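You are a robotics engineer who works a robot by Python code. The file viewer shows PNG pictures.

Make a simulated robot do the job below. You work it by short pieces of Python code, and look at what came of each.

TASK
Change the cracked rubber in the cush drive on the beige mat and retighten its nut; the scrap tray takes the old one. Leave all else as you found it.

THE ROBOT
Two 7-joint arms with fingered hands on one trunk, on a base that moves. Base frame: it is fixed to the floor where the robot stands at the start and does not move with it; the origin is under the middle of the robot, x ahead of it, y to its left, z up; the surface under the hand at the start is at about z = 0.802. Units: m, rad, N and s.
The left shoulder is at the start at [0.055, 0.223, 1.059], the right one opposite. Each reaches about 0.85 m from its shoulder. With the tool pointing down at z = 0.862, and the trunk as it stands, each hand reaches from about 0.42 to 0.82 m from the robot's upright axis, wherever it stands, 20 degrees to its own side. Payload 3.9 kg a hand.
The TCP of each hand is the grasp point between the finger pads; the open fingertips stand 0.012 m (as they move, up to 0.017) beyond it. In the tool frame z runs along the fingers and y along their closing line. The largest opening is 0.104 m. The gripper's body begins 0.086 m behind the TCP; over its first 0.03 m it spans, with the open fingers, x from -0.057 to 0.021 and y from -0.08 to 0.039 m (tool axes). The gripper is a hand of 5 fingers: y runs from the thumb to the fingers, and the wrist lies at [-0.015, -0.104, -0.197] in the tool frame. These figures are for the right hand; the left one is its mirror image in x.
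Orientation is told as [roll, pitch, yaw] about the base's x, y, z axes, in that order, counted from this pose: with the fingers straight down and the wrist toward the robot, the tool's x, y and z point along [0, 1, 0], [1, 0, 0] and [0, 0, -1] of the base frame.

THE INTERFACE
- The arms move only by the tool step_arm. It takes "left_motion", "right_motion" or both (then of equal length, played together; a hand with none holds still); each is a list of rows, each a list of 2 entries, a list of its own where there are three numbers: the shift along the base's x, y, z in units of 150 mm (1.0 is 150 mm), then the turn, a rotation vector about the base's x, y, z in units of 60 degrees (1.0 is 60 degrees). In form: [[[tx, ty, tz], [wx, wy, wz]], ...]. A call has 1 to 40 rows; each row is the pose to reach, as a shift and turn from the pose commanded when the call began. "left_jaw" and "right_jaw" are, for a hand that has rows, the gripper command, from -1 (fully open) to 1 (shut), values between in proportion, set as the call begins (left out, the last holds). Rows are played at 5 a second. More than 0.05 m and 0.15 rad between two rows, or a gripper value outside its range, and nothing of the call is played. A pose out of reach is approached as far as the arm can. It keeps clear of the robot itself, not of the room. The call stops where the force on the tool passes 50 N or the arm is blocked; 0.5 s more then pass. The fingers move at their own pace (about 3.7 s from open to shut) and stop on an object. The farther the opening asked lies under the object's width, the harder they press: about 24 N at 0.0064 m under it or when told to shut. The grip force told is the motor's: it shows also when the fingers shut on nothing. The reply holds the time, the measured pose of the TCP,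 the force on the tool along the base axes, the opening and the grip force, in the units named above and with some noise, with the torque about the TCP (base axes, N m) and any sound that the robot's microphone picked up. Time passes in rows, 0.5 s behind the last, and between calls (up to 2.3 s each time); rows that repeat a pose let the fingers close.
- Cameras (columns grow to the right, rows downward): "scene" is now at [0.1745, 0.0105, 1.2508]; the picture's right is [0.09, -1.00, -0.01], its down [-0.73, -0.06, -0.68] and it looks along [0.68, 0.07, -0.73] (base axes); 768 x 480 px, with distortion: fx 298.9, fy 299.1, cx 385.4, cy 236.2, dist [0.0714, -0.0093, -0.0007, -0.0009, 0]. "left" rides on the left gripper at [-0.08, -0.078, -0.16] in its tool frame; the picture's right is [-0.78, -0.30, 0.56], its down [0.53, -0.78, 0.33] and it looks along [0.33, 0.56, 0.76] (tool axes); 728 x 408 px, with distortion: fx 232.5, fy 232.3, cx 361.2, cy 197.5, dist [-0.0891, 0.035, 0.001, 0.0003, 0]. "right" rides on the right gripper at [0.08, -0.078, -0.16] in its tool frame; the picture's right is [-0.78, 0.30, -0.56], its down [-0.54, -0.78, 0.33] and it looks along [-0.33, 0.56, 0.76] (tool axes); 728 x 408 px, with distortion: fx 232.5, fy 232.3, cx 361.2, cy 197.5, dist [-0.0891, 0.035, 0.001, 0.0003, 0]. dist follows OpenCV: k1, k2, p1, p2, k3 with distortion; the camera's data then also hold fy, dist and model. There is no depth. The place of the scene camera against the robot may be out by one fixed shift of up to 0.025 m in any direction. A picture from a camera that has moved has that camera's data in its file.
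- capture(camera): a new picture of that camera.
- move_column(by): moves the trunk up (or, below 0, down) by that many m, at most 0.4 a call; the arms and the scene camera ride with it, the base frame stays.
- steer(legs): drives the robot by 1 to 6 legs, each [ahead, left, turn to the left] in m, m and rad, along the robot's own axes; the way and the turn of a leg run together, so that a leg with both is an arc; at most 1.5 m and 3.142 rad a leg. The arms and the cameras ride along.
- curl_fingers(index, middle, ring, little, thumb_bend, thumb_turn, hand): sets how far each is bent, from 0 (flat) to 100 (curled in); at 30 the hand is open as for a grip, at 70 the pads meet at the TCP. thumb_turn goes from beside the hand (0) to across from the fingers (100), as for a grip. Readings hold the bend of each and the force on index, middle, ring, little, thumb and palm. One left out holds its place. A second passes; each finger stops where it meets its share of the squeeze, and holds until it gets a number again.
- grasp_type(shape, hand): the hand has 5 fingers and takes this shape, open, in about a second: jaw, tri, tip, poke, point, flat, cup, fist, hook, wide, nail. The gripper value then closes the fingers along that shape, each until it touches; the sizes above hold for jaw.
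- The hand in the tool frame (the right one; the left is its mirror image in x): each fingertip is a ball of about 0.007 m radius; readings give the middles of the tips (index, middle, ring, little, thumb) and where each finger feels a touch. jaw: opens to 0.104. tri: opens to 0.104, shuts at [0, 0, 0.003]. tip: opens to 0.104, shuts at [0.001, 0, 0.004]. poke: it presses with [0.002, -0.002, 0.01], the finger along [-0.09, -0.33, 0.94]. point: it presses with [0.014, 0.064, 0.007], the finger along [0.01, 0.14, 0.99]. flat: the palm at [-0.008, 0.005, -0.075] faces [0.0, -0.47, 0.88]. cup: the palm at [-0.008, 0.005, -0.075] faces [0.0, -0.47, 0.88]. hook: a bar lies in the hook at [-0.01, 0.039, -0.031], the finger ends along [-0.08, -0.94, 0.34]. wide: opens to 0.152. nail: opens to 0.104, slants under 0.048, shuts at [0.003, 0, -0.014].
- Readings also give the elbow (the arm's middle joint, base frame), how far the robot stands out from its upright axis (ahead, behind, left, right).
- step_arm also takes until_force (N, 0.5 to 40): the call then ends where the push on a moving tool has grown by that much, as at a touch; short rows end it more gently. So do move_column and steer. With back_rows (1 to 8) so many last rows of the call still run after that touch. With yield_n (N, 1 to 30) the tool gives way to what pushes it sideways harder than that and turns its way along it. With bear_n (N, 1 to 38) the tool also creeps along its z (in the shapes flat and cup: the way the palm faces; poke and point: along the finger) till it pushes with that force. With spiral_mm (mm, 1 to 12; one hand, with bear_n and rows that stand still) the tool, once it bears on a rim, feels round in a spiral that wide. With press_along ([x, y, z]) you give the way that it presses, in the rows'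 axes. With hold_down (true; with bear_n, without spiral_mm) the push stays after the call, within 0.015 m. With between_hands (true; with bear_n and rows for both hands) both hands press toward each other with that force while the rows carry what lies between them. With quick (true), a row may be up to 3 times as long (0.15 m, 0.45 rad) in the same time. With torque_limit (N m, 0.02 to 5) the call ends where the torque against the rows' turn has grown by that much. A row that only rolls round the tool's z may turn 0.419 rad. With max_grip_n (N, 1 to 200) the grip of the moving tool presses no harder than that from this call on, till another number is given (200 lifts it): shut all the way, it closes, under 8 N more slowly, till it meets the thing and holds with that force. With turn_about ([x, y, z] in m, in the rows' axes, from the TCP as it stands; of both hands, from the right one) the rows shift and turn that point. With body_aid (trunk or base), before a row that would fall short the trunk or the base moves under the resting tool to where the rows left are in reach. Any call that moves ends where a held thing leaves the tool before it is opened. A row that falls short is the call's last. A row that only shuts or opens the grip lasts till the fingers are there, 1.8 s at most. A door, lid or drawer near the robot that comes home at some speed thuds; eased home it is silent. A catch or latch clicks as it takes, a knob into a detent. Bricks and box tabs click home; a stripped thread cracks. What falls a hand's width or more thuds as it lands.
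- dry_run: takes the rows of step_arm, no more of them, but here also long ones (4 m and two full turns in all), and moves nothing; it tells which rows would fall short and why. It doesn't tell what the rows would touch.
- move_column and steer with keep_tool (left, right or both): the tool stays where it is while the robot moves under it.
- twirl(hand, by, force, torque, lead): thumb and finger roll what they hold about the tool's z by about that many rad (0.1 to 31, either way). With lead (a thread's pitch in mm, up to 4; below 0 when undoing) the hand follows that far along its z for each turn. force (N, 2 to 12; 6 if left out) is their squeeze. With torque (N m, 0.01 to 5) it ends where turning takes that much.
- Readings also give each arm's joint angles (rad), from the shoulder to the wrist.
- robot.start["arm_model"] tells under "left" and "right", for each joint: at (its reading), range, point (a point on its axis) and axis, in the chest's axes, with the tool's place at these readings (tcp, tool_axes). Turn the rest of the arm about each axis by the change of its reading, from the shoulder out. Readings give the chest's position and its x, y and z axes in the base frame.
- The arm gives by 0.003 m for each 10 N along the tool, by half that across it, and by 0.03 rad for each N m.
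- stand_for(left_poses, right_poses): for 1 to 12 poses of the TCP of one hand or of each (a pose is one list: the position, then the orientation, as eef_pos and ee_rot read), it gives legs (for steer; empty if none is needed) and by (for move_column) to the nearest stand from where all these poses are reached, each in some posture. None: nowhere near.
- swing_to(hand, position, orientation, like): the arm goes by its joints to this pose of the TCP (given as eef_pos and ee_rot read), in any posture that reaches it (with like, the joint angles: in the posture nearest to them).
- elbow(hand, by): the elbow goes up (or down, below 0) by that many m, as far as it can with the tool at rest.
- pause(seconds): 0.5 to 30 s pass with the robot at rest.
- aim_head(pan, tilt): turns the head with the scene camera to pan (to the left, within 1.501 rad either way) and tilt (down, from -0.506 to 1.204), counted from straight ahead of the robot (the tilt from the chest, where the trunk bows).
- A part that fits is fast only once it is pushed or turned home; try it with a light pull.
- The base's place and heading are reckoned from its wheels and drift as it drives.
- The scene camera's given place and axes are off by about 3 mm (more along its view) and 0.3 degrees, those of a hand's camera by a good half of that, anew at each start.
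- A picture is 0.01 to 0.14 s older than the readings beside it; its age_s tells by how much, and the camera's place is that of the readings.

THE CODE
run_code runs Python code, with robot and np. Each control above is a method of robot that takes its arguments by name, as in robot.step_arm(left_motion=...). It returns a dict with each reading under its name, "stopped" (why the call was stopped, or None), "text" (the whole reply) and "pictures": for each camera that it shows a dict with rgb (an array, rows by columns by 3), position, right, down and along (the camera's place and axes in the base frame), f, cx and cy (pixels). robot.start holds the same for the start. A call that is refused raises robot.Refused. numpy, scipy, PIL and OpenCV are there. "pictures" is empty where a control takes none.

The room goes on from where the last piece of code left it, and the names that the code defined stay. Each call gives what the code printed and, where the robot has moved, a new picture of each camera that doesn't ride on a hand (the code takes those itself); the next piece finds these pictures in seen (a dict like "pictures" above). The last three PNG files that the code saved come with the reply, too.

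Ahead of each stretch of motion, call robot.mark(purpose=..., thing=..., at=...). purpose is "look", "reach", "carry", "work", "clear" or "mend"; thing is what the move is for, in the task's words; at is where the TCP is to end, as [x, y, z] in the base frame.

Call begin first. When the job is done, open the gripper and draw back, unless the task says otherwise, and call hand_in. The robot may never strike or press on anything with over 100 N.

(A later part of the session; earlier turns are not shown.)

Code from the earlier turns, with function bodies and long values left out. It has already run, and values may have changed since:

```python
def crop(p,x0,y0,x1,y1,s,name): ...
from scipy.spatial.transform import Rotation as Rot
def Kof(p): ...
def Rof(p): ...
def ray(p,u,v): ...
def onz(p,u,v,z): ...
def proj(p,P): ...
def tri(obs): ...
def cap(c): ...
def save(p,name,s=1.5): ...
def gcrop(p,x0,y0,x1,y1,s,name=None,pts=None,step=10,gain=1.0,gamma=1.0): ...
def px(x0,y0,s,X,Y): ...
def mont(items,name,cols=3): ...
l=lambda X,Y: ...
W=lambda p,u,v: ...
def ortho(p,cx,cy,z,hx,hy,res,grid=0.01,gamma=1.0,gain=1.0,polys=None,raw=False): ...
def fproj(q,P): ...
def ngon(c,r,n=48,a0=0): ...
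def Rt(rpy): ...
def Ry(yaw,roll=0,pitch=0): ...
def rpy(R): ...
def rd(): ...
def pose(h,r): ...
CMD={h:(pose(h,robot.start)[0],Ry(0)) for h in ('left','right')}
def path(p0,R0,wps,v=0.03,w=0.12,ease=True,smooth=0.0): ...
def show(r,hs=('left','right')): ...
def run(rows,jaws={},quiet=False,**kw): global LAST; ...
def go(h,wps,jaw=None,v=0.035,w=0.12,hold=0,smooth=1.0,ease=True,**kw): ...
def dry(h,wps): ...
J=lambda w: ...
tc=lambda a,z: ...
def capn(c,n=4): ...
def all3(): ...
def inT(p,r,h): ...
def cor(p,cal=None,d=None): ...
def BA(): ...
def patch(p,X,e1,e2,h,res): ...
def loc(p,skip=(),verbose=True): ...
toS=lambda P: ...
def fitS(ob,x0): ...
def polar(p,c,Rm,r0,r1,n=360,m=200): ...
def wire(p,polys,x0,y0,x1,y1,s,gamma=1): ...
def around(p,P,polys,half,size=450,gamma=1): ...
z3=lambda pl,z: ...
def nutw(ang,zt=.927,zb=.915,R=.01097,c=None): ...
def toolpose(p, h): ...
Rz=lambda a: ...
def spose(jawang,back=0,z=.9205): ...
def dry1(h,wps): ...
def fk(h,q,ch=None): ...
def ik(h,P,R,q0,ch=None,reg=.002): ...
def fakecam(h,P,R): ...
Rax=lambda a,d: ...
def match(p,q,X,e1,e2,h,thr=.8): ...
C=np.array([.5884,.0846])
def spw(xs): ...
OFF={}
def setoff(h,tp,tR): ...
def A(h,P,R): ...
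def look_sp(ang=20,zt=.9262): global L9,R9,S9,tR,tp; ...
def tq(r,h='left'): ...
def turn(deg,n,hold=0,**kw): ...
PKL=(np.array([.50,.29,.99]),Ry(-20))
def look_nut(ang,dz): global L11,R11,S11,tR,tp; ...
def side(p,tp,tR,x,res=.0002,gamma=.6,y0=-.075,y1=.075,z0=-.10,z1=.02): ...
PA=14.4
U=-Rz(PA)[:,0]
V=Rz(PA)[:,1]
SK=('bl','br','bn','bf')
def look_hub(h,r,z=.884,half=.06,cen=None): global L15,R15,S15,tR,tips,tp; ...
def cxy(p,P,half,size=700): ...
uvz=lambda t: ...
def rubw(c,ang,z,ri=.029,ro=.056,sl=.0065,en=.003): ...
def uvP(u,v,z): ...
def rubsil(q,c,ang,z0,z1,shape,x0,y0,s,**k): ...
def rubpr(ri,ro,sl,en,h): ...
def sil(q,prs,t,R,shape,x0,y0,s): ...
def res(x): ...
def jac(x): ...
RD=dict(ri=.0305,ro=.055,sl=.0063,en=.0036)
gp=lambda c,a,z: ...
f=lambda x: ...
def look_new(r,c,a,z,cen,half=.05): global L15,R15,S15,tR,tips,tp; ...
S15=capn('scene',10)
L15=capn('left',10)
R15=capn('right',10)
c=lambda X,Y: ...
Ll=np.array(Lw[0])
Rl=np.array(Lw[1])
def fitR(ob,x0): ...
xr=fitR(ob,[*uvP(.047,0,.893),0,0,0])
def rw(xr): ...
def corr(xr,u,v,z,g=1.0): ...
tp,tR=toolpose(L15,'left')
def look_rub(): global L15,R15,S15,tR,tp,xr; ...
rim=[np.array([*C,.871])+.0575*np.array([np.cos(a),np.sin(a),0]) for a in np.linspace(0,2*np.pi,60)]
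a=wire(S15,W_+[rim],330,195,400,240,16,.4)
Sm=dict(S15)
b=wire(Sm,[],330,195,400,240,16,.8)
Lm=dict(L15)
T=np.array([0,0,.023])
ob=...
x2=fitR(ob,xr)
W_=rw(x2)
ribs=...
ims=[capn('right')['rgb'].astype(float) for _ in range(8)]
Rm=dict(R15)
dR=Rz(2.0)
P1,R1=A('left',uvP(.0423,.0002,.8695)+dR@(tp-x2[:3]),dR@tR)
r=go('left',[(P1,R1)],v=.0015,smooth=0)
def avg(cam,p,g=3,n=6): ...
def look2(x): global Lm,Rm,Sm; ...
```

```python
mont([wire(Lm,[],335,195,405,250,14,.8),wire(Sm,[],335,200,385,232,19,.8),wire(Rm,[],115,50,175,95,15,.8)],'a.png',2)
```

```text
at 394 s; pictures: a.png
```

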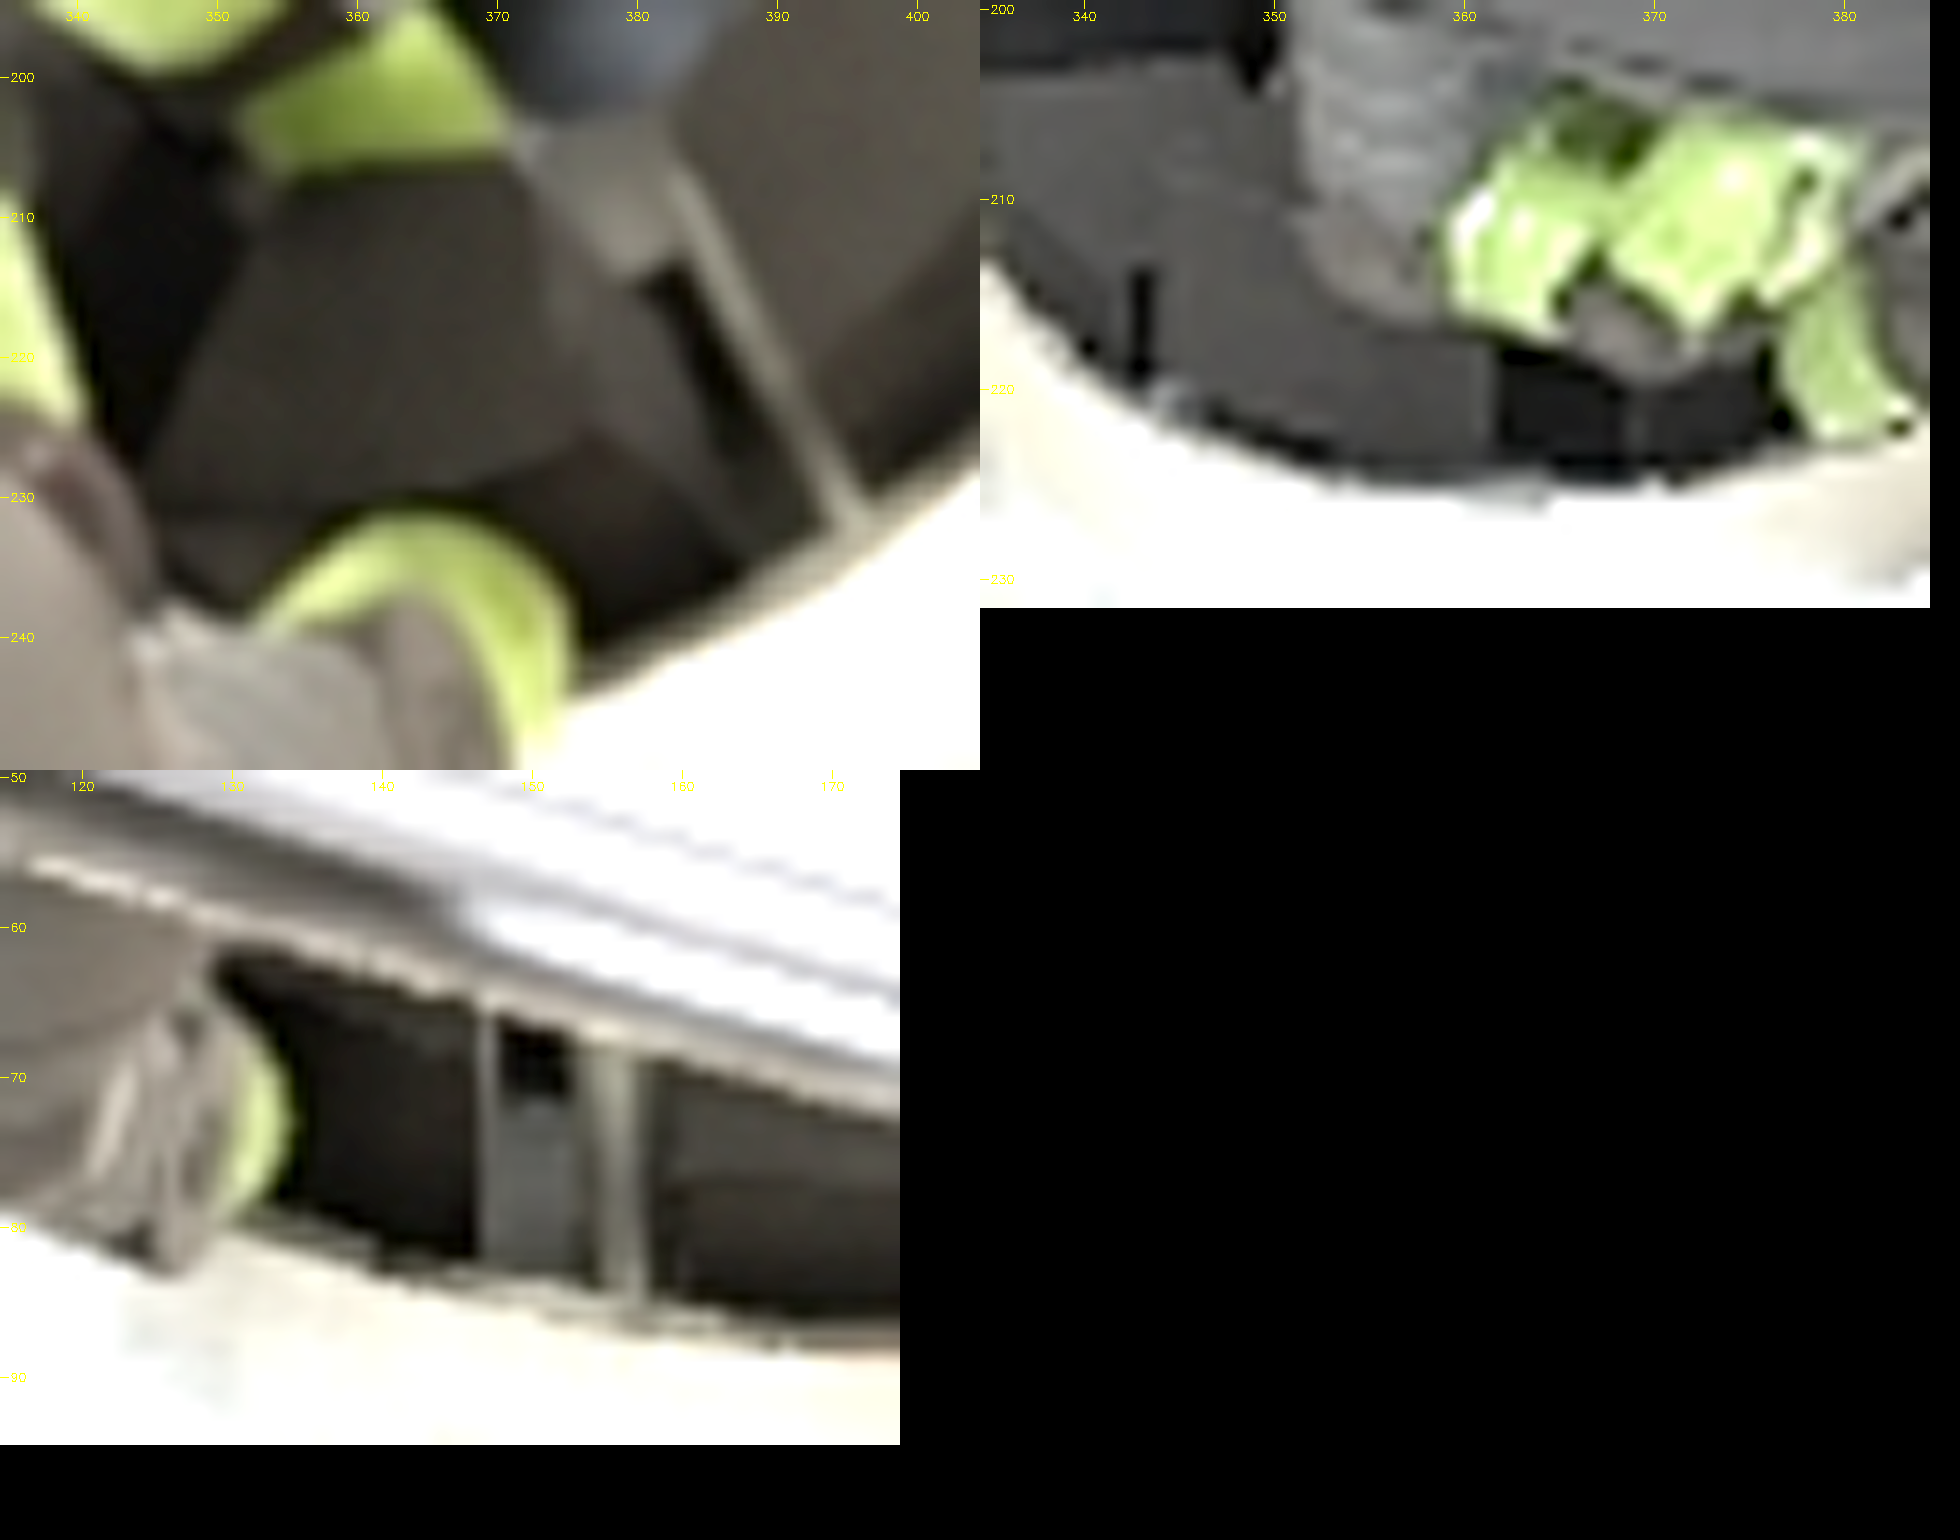

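```python
ob=[(L15,Rl[0]+T,(354.5,207)),(L15,Rl[5]+T,(370,204.5)),(L15,Rl[6]+T,(378,224.5)),(L15,Rl[11]+T,(344,231.5)),(S15,Ll[6]+T,(344.3,209.3)),(S15,Ll[6],(344.5,219.5)),(S15,Ll[11],(361.8,224.2)),(R15,Rl[6]+T,(146.8,67.5))]
x2=fitR(ob,xr)
for w in rw(x2): print([uvz(w[i]).round(4) for i in (0,5,6,11)],[np.hypot(*uvz(w[i])[:2]).round(4) for i in (0,5,6,11)])
look2(x2)
```

```text
[0.0447 0.0031 0.8718] [ 6.6766  4.47   -0.6992] [ 0.9 -0.  -0.6 -1.3  0.2 -0.2 -1.1 -0.  -0.   0.1 -0.2  0.5  0.4  0.3 -0.5  1.3]
[array([0.0325, 0.0092, 0.8716]), array([0.0263, 0.0216, 0.8726]), array([0.0433, 0.0391, 0.876 ]), array([0.0572, 0.0095, 0.8735])] [np.float64(0.0338), np.float64(0.0341), np.float64(0.0583), np.float64(0.058)]
[array([0.0307, 0.0065, 0.8944]), array([0.0246, 0.0189, 0.8954]), array([0.0416, 0.0364, 0.8987]), array([0.0554, 0.0068, 0.8963])] [np.float64(0.0314), np.float64(0.031), np.float64(0.0553), np.float64(0.0559)]
[array([ 0.0327, -0.0033,  0.8701]), array([ 0.0271, -0.0159,  0.8682]), array([ 0.0448, -0.0329,  0.8676]), array([ 0.0575, -0.003 ,  0.8721])] [np.float64(0.0329), np.float64(0.0314), np.float64(0.0556), np.float64(0.0575)]
[array([ 0.031 , -0.006 ,  0.8929]), array([ 0.0254, -0.0186,  0.891 ]), array([ 0.0431, -0.0356,  0.8903]), array([ 0.0557, -0.0057,  0.8948])] [np.float64(0.0316), np.float64(0.0315), np.float64(0.0559), np.float64(0.056)]
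at 394 s; pictures: a.png
```

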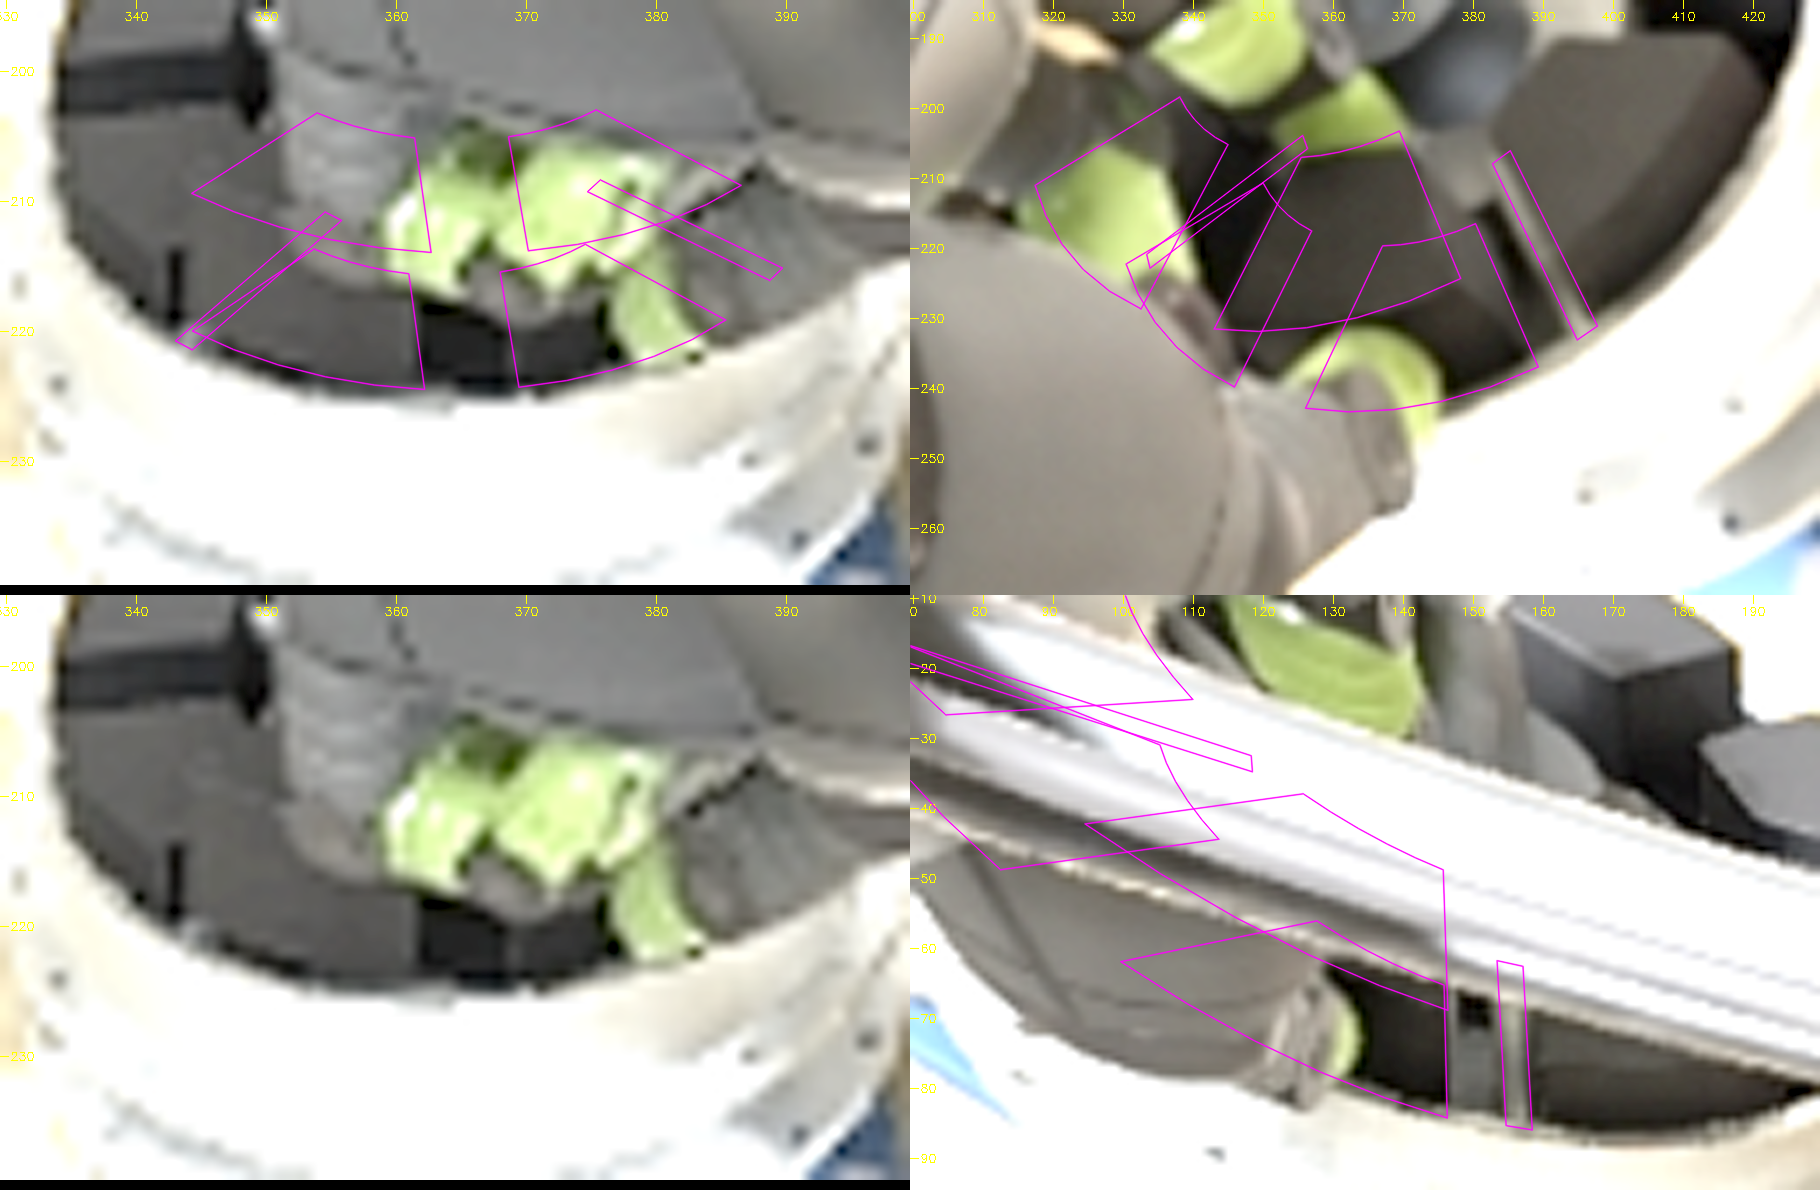

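```python
x2=np.r_[uvP(.0435,.003,.8707),np.radians([6.7,2.5,-1.3])]
rel=(tR.T@(x2[:3]-tp),tR.T@Rz(PA)@Rot.from_euler('xyz',x2[3:]).as_matrix())
setoff('left',tp,tR);print(OFF['left'][0])
P1,R1=A('left',*corr(x2,.043,.0005,.8707,0.25));P2,R2=A('left',*corr(x2,.0426,0,.8695,0.8))
print(P1-CMD['left'][0],P2-CMD['left'][0],np.degrees(rpy(R2)));print(dry1('left',[(P1,R1),(P2,R2)]))
robot.mark(purpose='carry',thing='new rubber',at=list(map(float,P2)))
r=go('left',[(P1,R1),(P2,R2)],v=.0015,w=.025,smooth=0.5)
look_rub()
print(r['left_touch'],r['left_fingertips'])
look2(xr)
```

```text
[ 0.0012  0.0002 -0.002 ]
[ 0.0011 -0.002   0.0007] [ 0.0014 -0.0016  0.0009] [ -6.836  -10.2426  56.1034]
every row is in reach
t 395.9 stopped: None
left joints allow a turn about the tool's z of: [1.92, -0.873]
left pos [0.5421, 0.044, 0.8859] rot [ -6.9 -10.1  55.9] F [-0.8, -0.5, 0.3] M [0.0, -0.02, -0.02] w 0.0204 gf 6.3 ff [6.1, 0.0, 0.0, 0.0, 6.5, 0.0]
   left_touch [[-0.0054, 0.031, 0.0035], None, None, None, [-0.0017, 0.0056, 0.0006]]
   left joints allow a turn about the tool's z of [1.92, -0.873]
[0.0425 0.0001 0.8709] [ 1.421   0.3462 -0.4273]
[[-0.0054, 0.031, 0.0035], None, None, None, [-0.0017, 0.0056, 0.0006]] [[-0.0072, 0.0351, 0.0049], [0.0092, -0.0039, -0.0474], [0.0246, -0.0066, -0.0555], [0.0372, -0.0081, -0.0621], [0.0006, -0.0001, -0.0002]]
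at 396 s; pictures: scene, a.png
```

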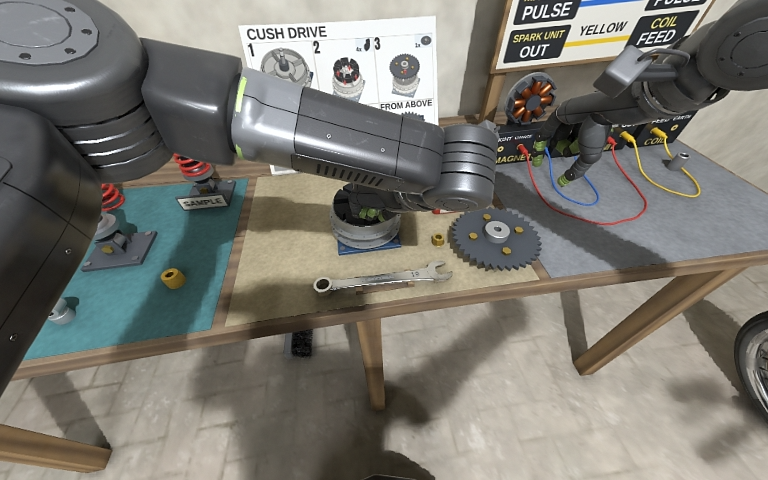

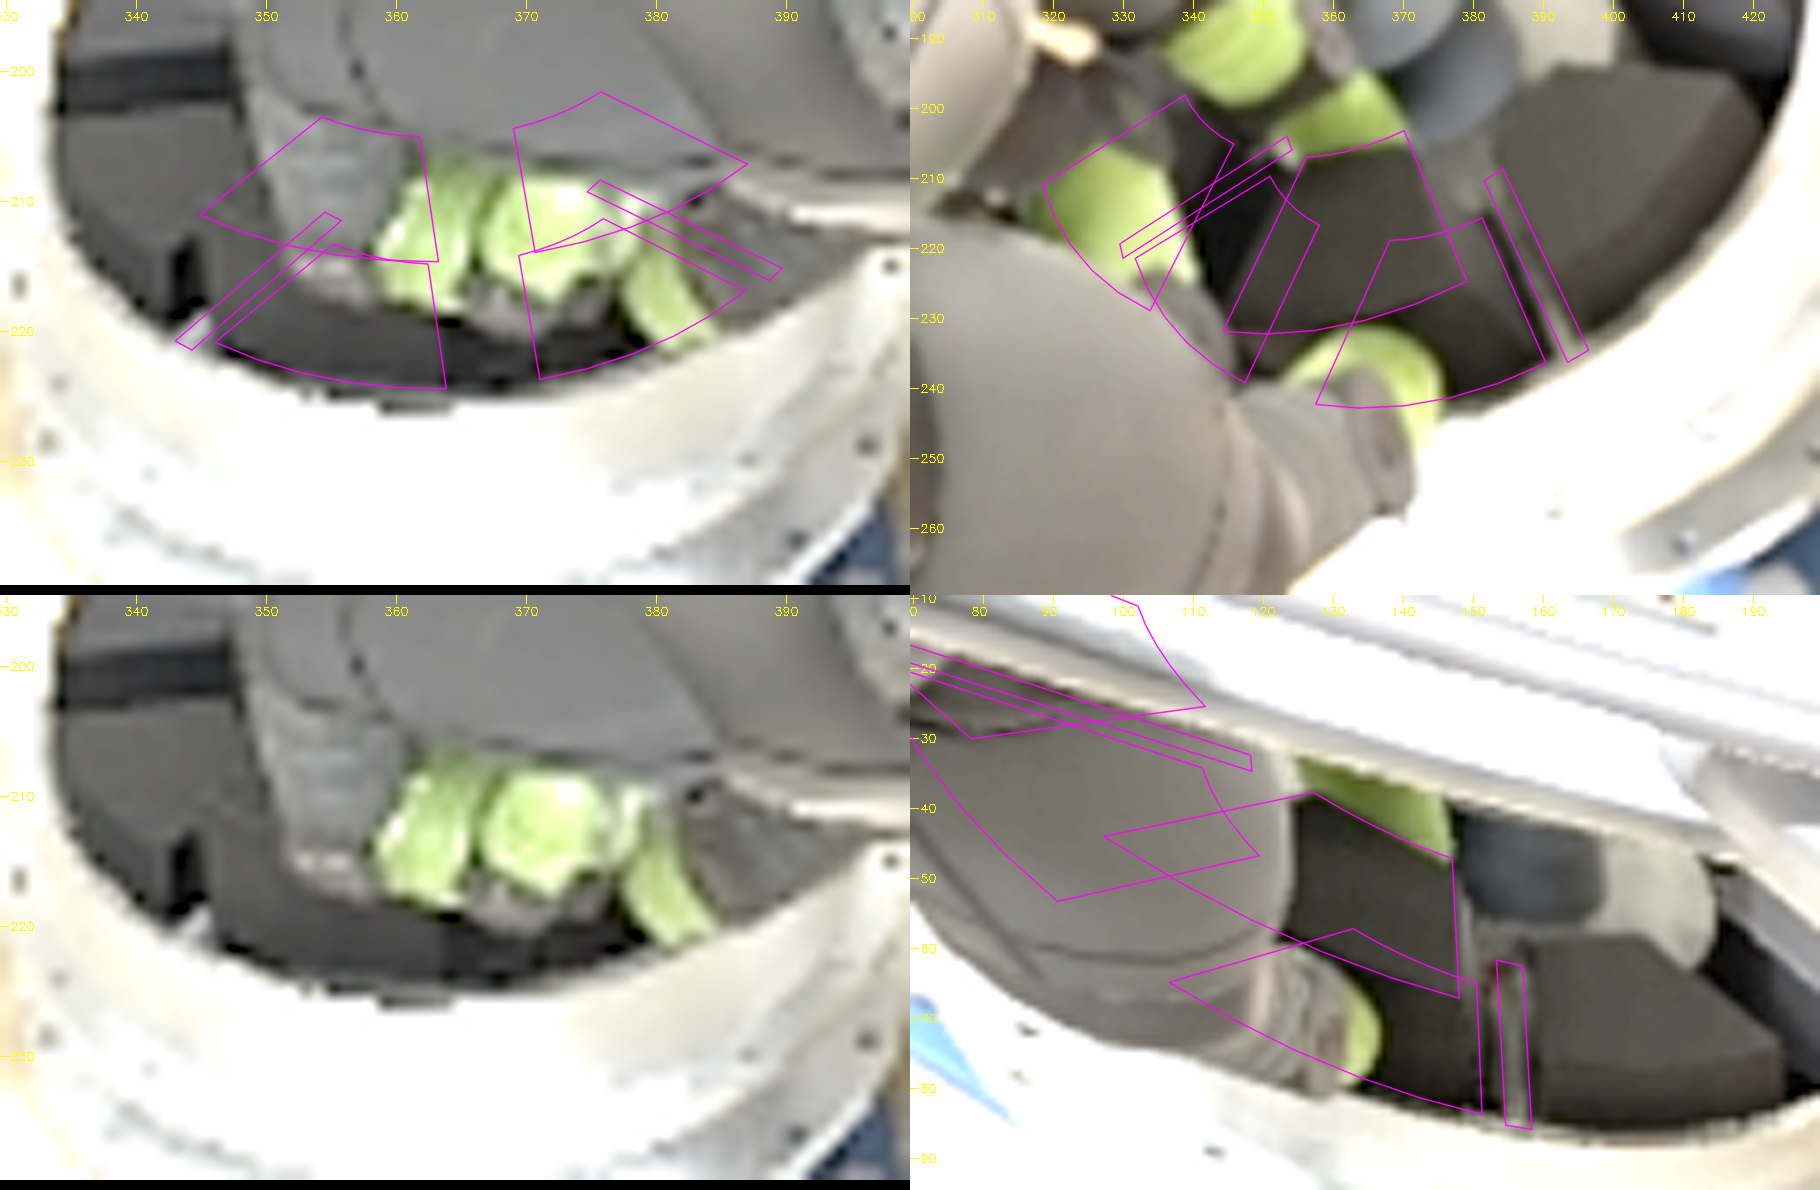

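```python
P2=CMD['left'][0]+[0,0,-.0052]+U*.0003
robot.mark(purpose='carry',thing='new rubber',at=list(map(float,P2)))
r=go('left',[(P2,None)],v=.0016,smooth=0)
look_rub()
print(r['left_touch'],r['left_fingertips'])
look2(xr)
```

```text
t 397.1 stopped: None
left joints allow a turn about the tool's z of: [1.92, -0.873]
left pos [0.5412, 0.0428, 0.8821] rot [ -7.  -10.1  55.9] F [0.1, -0.9, -0.1] M [0.01, 0.01, -0.02] w 0.0204 gf 6.9 ff [6.2, 0.0, 0.1, 0.1, 7.7, 0.1]
   left_touch [[-0.0047, 0.0301, 0.004], None, None, None, [-0.0016, 0.0057, 0.002]]
   left joints allow a turn about the tool's z of [1.92, -0.873]
[ 0.0425 -0.0008  0.8666] [ 1.5084  0.4231 -0.454 ]
[[-0.0047, 0.0301, 0.004], None, None, None, [-0.0016, 0.0057, 0.002]] [[-0.0072, 0.0351, 0.0049], [0.0092, -0.0039, -0.0474], [0.0246, -0.0066, -0.0555], [0.0372, -0.0081, -0.0621], [0.0006, -0.0001, -0.0002]]
at 397 s; pictures: scene, a.png
```

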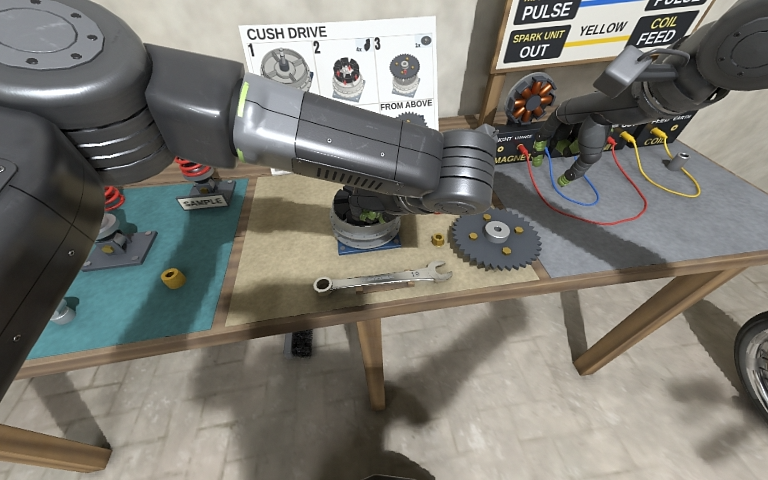

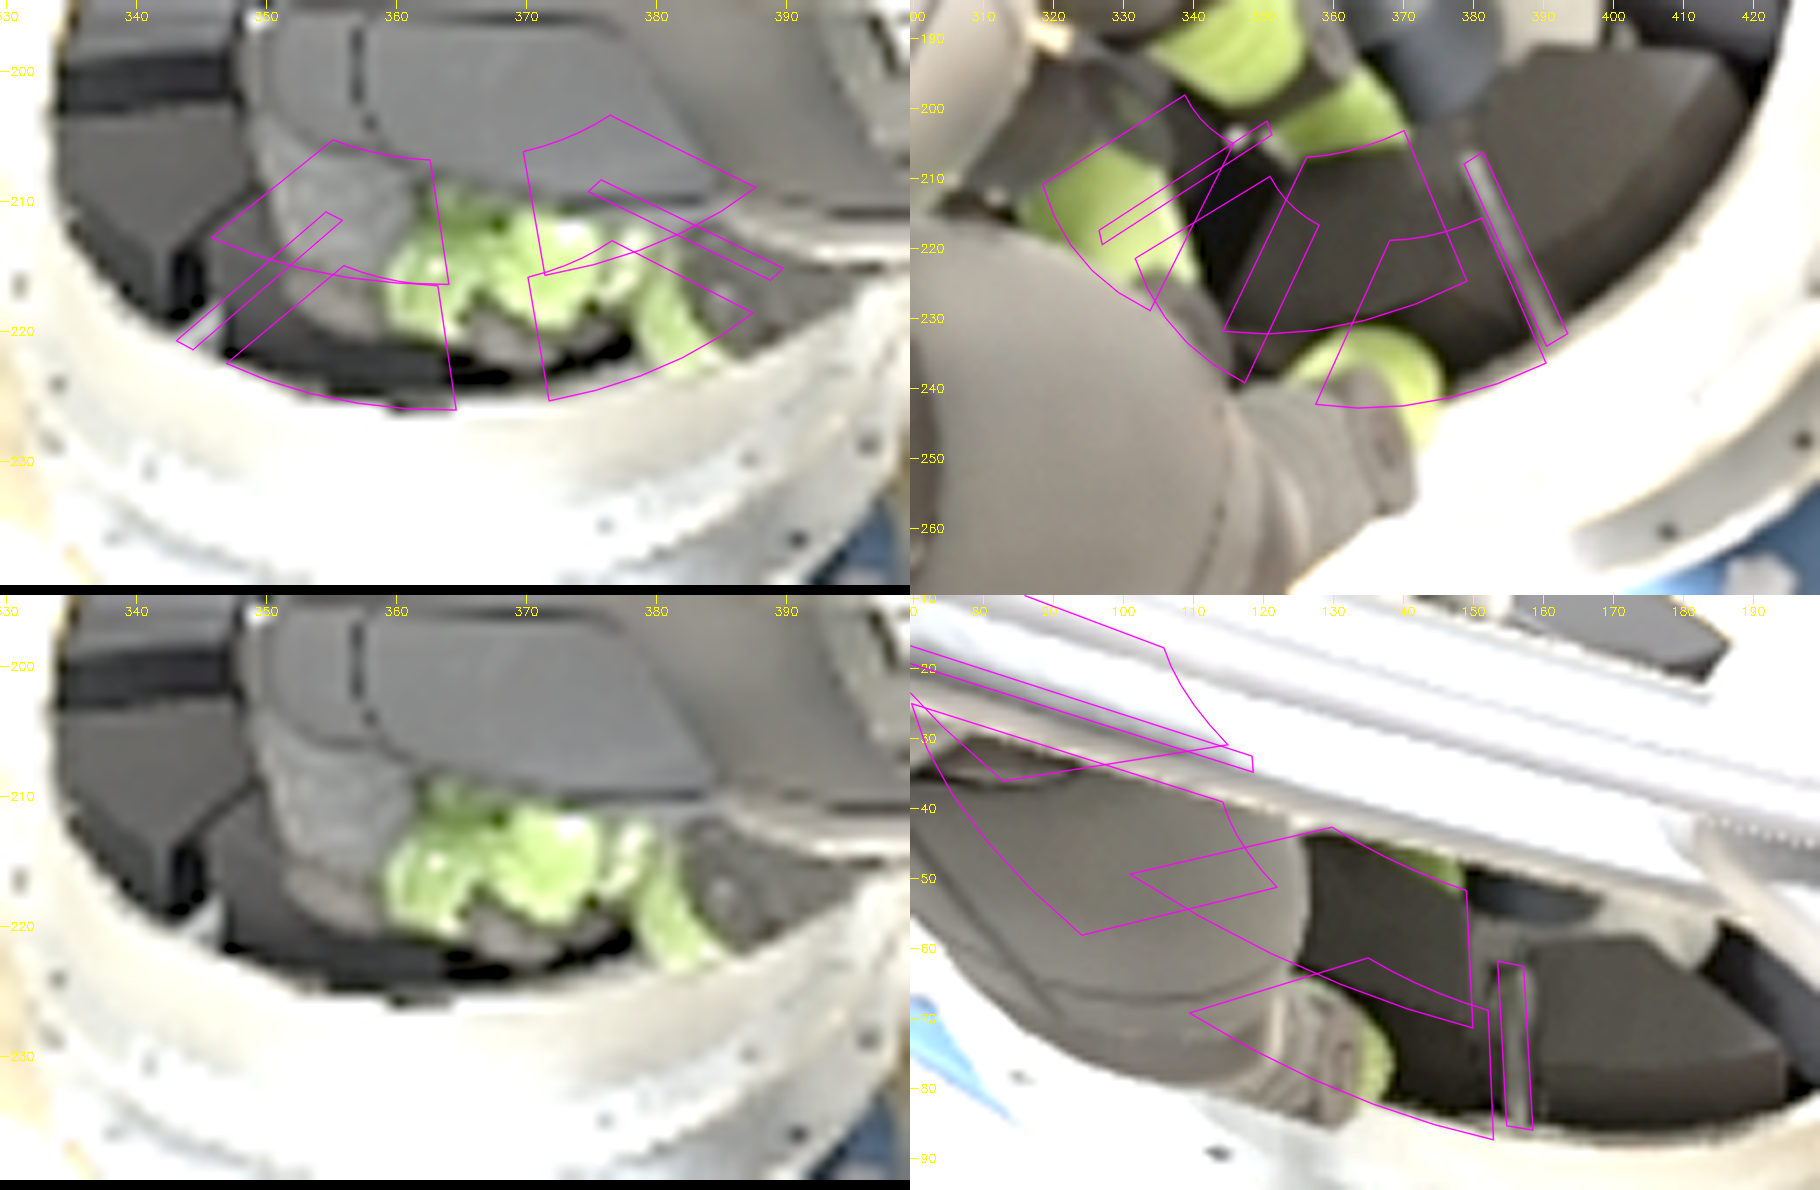

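```python
print(r['left_bend'])
robot.mark(purpose='clear',thing='new rubber',at=list(map(float,CMD['left'][0])))
r=robot.curl_fingers(index=46,thumb_bend=71,hand='left');LAST=r;show(r,['left']);print(r['left_bend'],r['left_fingertips'])
look_rub();xs=np.r_[uvP(.042,0,.861),0,0,0];look2(xs)
```

```text
[48.0, 93.0, 95.0, 96.0, 75.0, 100.0]
t 398.3 stopped: None
left pos [0.5409, 0.0439, 0.8805] rot [ -6.9 -10.1  55.9] F [0.3, 0.4, 0.5] M [-0.01, -0.02, -0.02] w 0.0295 gf 0.0 ff [0.0, 0.0, 0.0, 0.0, 0.0, 0.0]
   left_mean force [-0.18, 0.07, 0.0]
[46.0, 93.0, 95.0, 96.0, 71.0, 100.0] [[-0.0066, 0.0376, 0.0045], [0.0092, -0.0039, -0.0474], [0.0246, -0.0066, -0.0555], [0.0372, -0.0081, -0.0621], [0.0017, -0.0067, 0.0019]]
[ 0.0423 -0.0004  0.8645] [ 1.5143  0.2085 -0.4203]
at 398 s; pictures: scene, a.png
```

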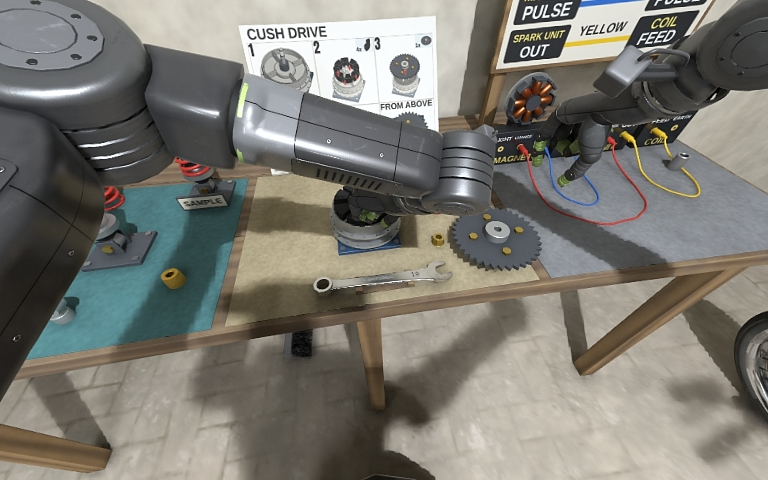

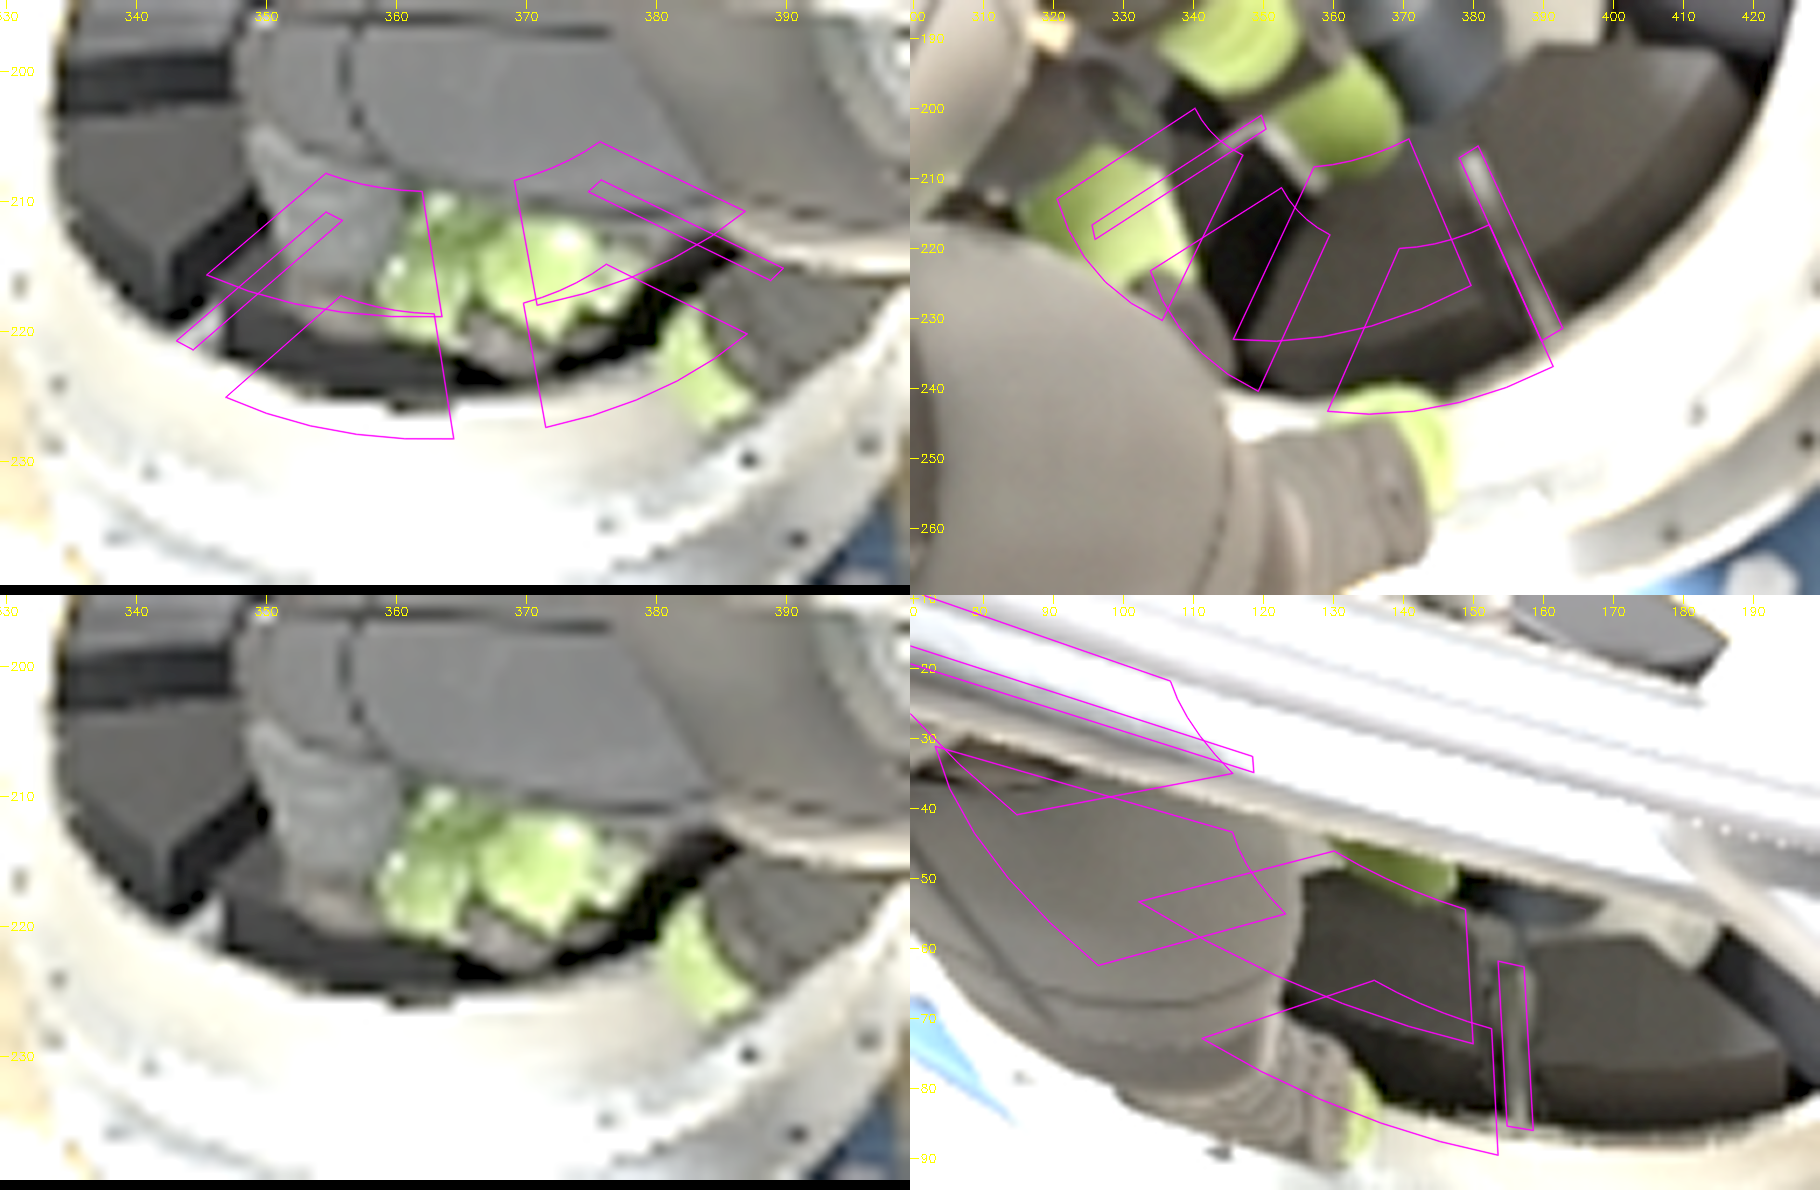

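```python
P0,R0=CMD['left']
wps=[(P0+[0,0,.016]+U*.001,None),(P0+[0,0,.05]+U*.008,None),(np.array([.515,.07,.975]),Ry(42)),(np.array(PKL[0]),PKL[1])]
t=dry1('left',wps);print(t)
if t.startswith('every'):
    robot.mark(purpose='clear',thing='new rubber',at=list(map(float,PKL[0])))
    r=go('left',wps,v=[.006,.015,.03,.035],w=.11)
    S15,L15,R15=all3()
    for p in (S15,L15,R15): loc(p,skip=SK)
    W_=sum([rubw(C,PA+90*k,.884,**RD) for k in range(4)],[])
    mont([around(p,[*C,.88],w,.075,640,.55) for w in (W_,[]) for p in (L15,S15,R15)],'a.png',3)
```

```text
Traceback (most recent call last):
  File "code99", line 4, in <module>
    t=dry1('left',wps);print(t)
  File "code24", line 4, in dry1
    rows=[[list(map(float,(np.array(a)-p0)/.15)),list(map(float,Rot.from_matrix(b@Ra.T).as_rotvec()/np.radians(60)))] for a,b in wps]
                                                                                ~^~~~~
ValueError: matmul: Input operand 0 does not have enough dimensions (has 0, gufunc core with signature (n?,k),(k,m?)->(n?,m?) requires 1)
at 398 s; pictures: none, as the robot has not moved
```

```python
P0,R0=CMD['left']
wps=[(P0+[0,0,.016]+U*.001,R0),(P0+[0,0,.05]+U*.008,R0),(np.array([.515,.07,.975]),Ry(42)),(np.array(PKL[0]),PKL[1])]
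t=dry1('left',wps);print(t)
if t.startswith('every'):
    robot.mark(purpose='clear',thing='new rubber',at=list(map(float,PKL[0])))
    r=go('left',wps,v=[.006,.015,.03,.035],w=.11)
    S15,L15,R15=all3()
    for p in (S15,L15,R15): loc(p,skip=SK)
    W_=sum([rubw(C,PA+90*k,.884,**RD) for k in range(4)],[])
    mont([around(p,[*C,.88],w,.075,640,.55) for w in (W_,[]) for p in (L15,S15,R15)],'a.png',3)
```

```text
every row is in reach
t 404.1 stopped: None
left joints allow a turn about the tool's z of: [2.618, -2.967]
left pos [0.4996, 0.2894, 0.9908] rot [ -0.3   0.1 -20. ] F [-0.8, -0.2, 0.2] M [0.0, 0.02, 0.0] w 0.0297 gf 0.0 ff [0.0, 0.1, 0.0, 0.0, 0.0, 0.0]
   left joints allow a turn about the tool's z of [2.618, -2.967]
scene [-0.     -0.     -0.     -0.0001 -0.0001 -0.0001] {'basebolt_l': 0.1, 'basebolt_r': 0.0, 'mat_nl': 0.1, 'mat_nr': 0.0, 'card0': 0.1, 'card1': 0.0, 'card2': 0.0, 'card3': 0.0, 'card5': 0.0}
left [ 0.0003  0.0005  0.0002 -0.0006  0.0008  0.0005] {'basebolt_l': 0.4, 'mat_nl': 0.2, 'card0': 0.2, 'card1': 0.1, 'card2': 0.7, 'card5': 0.0}
right [-0.0003 -0.0001  0.0003  0.     -0.0011 -0.0007] {'mat_nr': 0.1, 'card0': 0.2}
at 404 s; pictures: scene, a.png
```

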